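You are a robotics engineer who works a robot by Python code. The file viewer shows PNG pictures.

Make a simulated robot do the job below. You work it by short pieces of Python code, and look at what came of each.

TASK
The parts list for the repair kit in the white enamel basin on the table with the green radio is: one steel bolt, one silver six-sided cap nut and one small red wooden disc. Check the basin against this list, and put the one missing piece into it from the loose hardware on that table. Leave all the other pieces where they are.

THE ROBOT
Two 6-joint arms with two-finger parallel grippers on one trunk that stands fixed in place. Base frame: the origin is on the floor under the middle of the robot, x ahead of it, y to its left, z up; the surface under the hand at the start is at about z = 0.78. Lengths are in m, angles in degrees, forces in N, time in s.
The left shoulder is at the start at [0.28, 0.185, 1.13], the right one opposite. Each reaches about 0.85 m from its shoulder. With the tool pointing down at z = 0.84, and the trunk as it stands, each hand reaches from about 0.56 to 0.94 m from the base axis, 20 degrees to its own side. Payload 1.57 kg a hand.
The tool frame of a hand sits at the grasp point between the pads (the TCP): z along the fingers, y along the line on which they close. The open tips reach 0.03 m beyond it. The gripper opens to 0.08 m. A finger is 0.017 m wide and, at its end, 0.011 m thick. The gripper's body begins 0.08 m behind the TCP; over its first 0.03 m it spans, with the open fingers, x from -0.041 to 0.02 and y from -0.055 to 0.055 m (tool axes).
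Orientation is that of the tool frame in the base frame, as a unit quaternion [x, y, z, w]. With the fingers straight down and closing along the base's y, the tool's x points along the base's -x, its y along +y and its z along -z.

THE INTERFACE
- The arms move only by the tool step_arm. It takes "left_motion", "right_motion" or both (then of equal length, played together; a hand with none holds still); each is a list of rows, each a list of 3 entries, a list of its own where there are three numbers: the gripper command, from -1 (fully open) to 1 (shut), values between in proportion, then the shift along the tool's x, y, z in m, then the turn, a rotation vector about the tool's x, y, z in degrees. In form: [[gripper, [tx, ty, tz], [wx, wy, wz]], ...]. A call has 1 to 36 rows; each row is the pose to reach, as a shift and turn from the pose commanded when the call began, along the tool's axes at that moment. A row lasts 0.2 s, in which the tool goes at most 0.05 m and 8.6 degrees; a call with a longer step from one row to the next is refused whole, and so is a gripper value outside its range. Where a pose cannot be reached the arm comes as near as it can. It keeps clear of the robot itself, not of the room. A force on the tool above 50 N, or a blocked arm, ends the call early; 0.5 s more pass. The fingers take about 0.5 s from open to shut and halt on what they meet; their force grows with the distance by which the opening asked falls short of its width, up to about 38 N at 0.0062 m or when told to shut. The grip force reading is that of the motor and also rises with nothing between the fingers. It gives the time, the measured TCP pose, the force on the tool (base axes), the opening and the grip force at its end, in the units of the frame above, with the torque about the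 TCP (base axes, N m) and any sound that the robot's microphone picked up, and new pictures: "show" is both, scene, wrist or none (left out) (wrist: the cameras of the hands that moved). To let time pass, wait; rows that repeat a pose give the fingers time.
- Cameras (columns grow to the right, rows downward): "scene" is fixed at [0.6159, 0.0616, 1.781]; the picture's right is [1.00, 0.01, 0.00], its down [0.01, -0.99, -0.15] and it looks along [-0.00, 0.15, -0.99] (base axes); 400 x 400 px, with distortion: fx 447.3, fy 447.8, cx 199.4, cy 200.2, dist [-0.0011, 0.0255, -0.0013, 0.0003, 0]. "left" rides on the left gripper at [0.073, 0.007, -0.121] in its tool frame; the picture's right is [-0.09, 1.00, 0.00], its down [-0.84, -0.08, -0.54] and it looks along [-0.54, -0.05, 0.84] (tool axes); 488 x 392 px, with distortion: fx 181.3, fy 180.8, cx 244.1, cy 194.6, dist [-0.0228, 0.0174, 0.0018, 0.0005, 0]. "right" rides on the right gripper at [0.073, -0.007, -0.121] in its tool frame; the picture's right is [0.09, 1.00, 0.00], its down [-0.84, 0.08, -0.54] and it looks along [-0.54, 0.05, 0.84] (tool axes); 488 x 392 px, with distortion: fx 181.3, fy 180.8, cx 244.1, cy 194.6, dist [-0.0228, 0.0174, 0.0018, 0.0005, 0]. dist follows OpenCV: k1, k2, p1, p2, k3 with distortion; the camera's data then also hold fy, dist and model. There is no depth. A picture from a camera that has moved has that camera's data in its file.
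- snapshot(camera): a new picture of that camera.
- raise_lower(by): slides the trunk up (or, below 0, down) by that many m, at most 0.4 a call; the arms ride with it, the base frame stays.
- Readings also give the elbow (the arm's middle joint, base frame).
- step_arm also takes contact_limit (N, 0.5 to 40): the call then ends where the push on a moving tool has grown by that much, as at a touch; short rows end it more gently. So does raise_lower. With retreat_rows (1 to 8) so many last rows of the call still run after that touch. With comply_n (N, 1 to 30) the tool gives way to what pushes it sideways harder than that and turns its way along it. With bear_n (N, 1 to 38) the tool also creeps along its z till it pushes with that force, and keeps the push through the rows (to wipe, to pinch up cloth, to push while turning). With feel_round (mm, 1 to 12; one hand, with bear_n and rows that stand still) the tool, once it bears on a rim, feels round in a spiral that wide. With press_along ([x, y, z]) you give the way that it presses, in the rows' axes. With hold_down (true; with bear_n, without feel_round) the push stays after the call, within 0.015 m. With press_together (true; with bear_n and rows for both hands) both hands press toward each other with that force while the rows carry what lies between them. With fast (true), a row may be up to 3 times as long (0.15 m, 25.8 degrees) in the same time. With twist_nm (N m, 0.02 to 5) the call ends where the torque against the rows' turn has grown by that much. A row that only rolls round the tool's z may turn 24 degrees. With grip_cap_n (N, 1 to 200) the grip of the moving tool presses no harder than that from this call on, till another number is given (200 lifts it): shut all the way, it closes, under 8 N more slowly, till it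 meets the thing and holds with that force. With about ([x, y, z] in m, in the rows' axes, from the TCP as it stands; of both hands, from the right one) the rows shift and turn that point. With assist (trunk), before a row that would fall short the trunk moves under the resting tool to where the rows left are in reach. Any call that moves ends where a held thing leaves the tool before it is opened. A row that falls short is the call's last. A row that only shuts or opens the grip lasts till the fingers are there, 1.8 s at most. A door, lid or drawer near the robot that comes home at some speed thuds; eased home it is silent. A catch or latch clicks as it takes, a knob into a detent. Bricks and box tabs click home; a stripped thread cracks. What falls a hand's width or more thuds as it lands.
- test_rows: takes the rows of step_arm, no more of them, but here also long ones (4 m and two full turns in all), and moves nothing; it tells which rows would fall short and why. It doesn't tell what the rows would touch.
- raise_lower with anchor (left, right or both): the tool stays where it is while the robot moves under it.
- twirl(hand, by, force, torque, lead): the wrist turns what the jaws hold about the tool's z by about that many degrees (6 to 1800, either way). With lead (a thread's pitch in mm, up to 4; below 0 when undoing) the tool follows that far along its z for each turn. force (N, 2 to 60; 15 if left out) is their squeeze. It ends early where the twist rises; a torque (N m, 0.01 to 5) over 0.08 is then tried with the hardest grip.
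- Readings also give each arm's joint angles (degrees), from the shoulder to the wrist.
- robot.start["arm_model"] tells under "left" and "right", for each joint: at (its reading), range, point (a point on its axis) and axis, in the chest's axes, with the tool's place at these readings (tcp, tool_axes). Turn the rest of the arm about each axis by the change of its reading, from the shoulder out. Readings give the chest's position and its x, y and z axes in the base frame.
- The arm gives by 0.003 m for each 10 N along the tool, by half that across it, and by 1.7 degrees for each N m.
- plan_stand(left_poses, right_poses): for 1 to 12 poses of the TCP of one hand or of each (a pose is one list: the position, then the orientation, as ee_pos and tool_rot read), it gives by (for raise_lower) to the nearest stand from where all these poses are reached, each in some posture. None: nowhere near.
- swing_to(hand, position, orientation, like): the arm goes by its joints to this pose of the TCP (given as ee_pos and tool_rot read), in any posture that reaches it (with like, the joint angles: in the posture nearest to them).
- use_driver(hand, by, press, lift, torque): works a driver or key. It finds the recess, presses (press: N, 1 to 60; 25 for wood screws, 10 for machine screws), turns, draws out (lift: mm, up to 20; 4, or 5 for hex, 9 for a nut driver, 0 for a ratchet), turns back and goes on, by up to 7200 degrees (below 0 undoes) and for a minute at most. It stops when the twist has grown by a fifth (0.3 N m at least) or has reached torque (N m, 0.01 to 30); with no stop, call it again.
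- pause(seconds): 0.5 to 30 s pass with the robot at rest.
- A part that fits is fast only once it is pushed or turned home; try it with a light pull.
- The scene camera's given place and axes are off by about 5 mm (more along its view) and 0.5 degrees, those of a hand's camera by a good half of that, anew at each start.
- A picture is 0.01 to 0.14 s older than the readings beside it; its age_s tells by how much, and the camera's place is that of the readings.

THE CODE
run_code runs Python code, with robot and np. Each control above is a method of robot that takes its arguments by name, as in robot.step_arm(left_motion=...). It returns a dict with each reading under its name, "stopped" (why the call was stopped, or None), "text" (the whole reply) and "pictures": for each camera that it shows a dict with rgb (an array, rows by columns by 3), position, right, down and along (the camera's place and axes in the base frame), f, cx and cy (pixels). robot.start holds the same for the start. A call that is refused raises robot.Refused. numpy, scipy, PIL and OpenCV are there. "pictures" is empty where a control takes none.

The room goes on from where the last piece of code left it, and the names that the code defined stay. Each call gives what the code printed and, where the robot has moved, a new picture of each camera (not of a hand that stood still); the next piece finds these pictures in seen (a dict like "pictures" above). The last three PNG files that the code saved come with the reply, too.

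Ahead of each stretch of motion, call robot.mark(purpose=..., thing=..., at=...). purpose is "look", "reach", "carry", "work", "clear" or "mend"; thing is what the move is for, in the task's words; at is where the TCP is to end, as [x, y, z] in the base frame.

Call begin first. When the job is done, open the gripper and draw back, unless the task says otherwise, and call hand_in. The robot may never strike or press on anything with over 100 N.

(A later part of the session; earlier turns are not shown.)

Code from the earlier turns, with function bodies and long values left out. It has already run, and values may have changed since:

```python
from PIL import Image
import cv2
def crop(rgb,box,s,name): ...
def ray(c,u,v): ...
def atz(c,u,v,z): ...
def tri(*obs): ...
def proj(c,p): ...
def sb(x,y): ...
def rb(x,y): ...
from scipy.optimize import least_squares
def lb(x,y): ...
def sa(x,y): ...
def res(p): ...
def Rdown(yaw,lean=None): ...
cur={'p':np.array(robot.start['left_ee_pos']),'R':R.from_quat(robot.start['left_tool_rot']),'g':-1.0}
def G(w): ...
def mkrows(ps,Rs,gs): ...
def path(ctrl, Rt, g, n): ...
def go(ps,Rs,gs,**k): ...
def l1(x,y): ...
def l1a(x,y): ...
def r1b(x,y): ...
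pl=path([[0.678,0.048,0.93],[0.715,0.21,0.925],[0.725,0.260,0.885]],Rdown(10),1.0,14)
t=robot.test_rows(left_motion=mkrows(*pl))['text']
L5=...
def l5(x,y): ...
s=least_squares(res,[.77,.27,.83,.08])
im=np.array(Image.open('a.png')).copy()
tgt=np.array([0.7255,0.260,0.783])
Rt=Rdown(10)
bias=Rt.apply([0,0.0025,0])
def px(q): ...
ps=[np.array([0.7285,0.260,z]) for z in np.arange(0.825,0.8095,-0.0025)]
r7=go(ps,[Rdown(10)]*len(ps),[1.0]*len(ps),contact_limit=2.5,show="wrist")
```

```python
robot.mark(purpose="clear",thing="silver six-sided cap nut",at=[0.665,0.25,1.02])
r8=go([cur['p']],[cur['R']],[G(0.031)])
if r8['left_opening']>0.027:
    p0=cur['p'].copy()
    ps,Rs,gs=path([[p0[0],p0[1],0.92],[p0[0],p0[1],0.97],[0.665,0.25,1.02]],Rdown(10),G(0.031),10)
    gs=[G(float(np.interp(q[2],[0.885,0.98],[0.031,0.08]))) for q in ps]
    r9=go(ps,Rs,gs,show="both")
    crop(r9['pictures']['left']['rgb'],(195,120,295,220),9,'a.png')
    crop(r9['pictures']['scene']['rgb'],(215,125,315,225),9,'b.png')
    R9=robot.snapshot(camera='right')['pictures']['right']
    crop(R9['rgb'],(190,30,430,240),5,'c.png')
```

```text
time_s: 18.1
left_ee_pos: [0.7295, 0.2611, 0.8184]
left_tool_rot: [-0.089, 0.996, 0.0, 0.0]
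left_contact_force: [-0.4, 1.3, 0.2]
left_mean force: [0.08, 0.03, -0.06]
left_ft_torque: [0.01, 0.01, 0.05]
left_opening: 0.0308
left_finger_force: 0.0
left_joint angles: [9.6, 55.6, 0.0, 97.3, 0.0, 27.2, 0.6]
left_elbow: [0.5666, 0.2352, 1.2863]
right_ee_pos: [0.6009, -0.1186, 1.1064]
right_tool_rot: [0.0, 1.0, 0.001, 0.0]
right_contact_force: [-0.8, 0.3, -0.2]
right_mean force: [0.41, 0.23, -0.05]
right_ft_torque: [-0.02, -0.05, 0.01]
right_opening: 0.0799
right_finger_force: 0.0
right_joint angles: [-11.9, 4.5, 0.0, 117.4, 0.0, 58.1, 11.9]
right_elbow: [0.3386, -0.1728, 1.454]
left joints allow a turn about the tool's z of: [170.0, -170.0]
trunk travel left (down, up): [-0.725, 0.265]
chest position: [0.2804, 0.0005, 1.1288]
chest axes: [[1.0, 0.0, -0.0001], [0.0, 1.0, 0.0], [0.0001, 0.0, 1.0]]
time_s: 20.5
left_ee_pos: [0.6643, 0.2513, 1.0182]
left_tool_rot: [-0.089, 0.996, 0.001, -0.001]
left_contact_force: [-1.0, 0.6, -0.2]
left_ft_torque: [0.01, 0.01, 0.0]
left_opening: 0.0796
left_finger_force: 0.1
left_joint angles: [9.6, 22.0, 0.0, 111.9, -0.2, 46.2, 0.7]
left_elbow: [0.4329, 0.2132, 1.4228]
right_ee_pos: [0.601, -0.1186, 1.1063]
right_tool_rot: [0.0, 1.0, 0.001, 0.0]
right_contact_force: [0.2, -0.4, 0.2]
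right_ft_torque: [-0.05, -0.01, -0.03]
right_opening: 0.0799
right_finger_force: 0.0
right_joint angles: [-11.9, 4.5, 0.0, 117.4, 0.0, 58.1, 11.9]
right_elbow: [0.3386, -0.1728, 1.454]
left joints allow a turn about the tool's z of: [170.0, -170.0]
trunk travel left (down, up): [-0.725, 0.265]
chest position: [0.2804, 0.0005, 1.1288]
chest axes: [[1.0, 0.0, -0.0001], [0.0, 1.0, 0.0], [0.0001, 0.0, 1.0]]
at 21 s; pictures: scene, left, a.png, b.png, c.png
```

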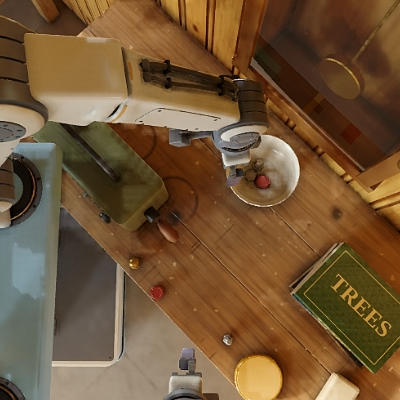

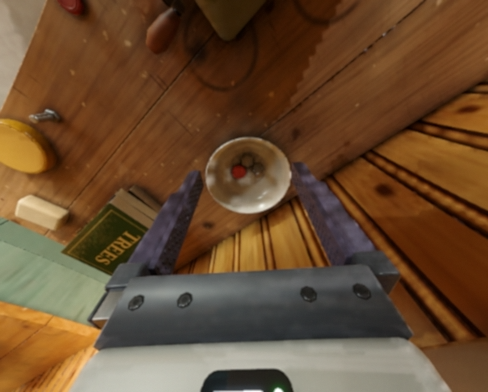

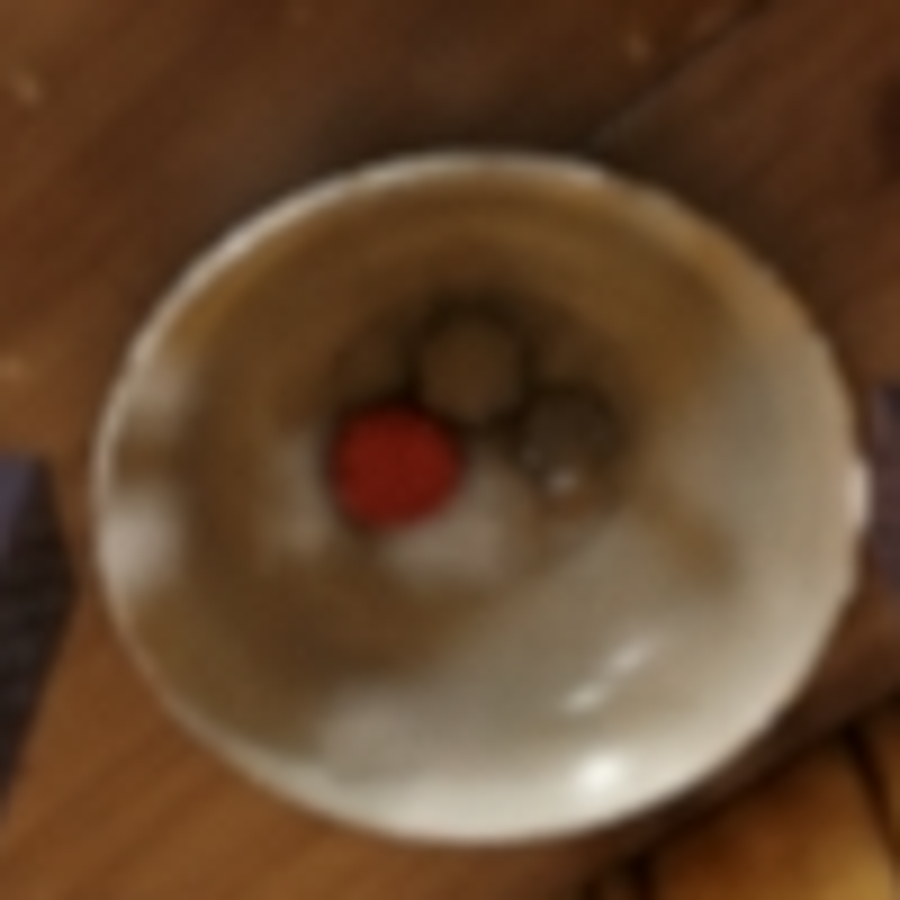

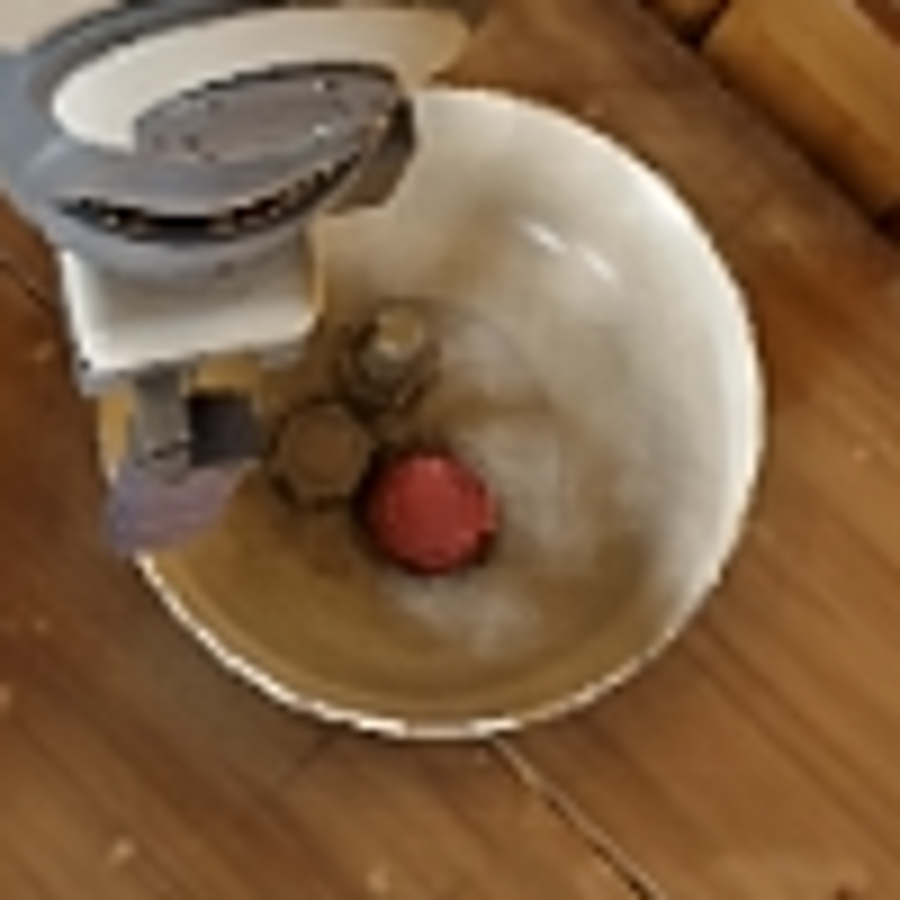

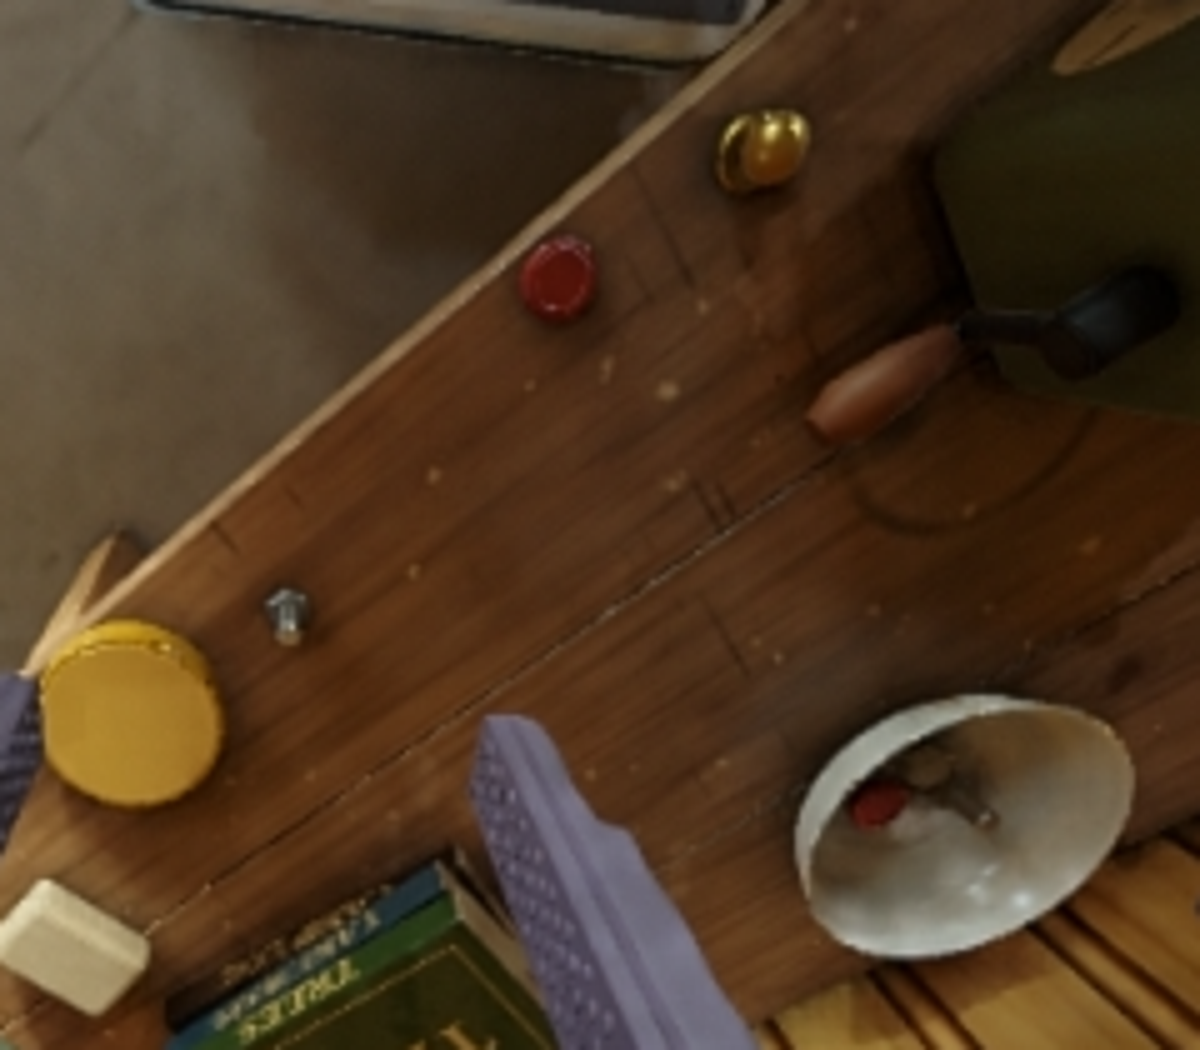

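Request:
hand_in()

```text
Handed in.
```

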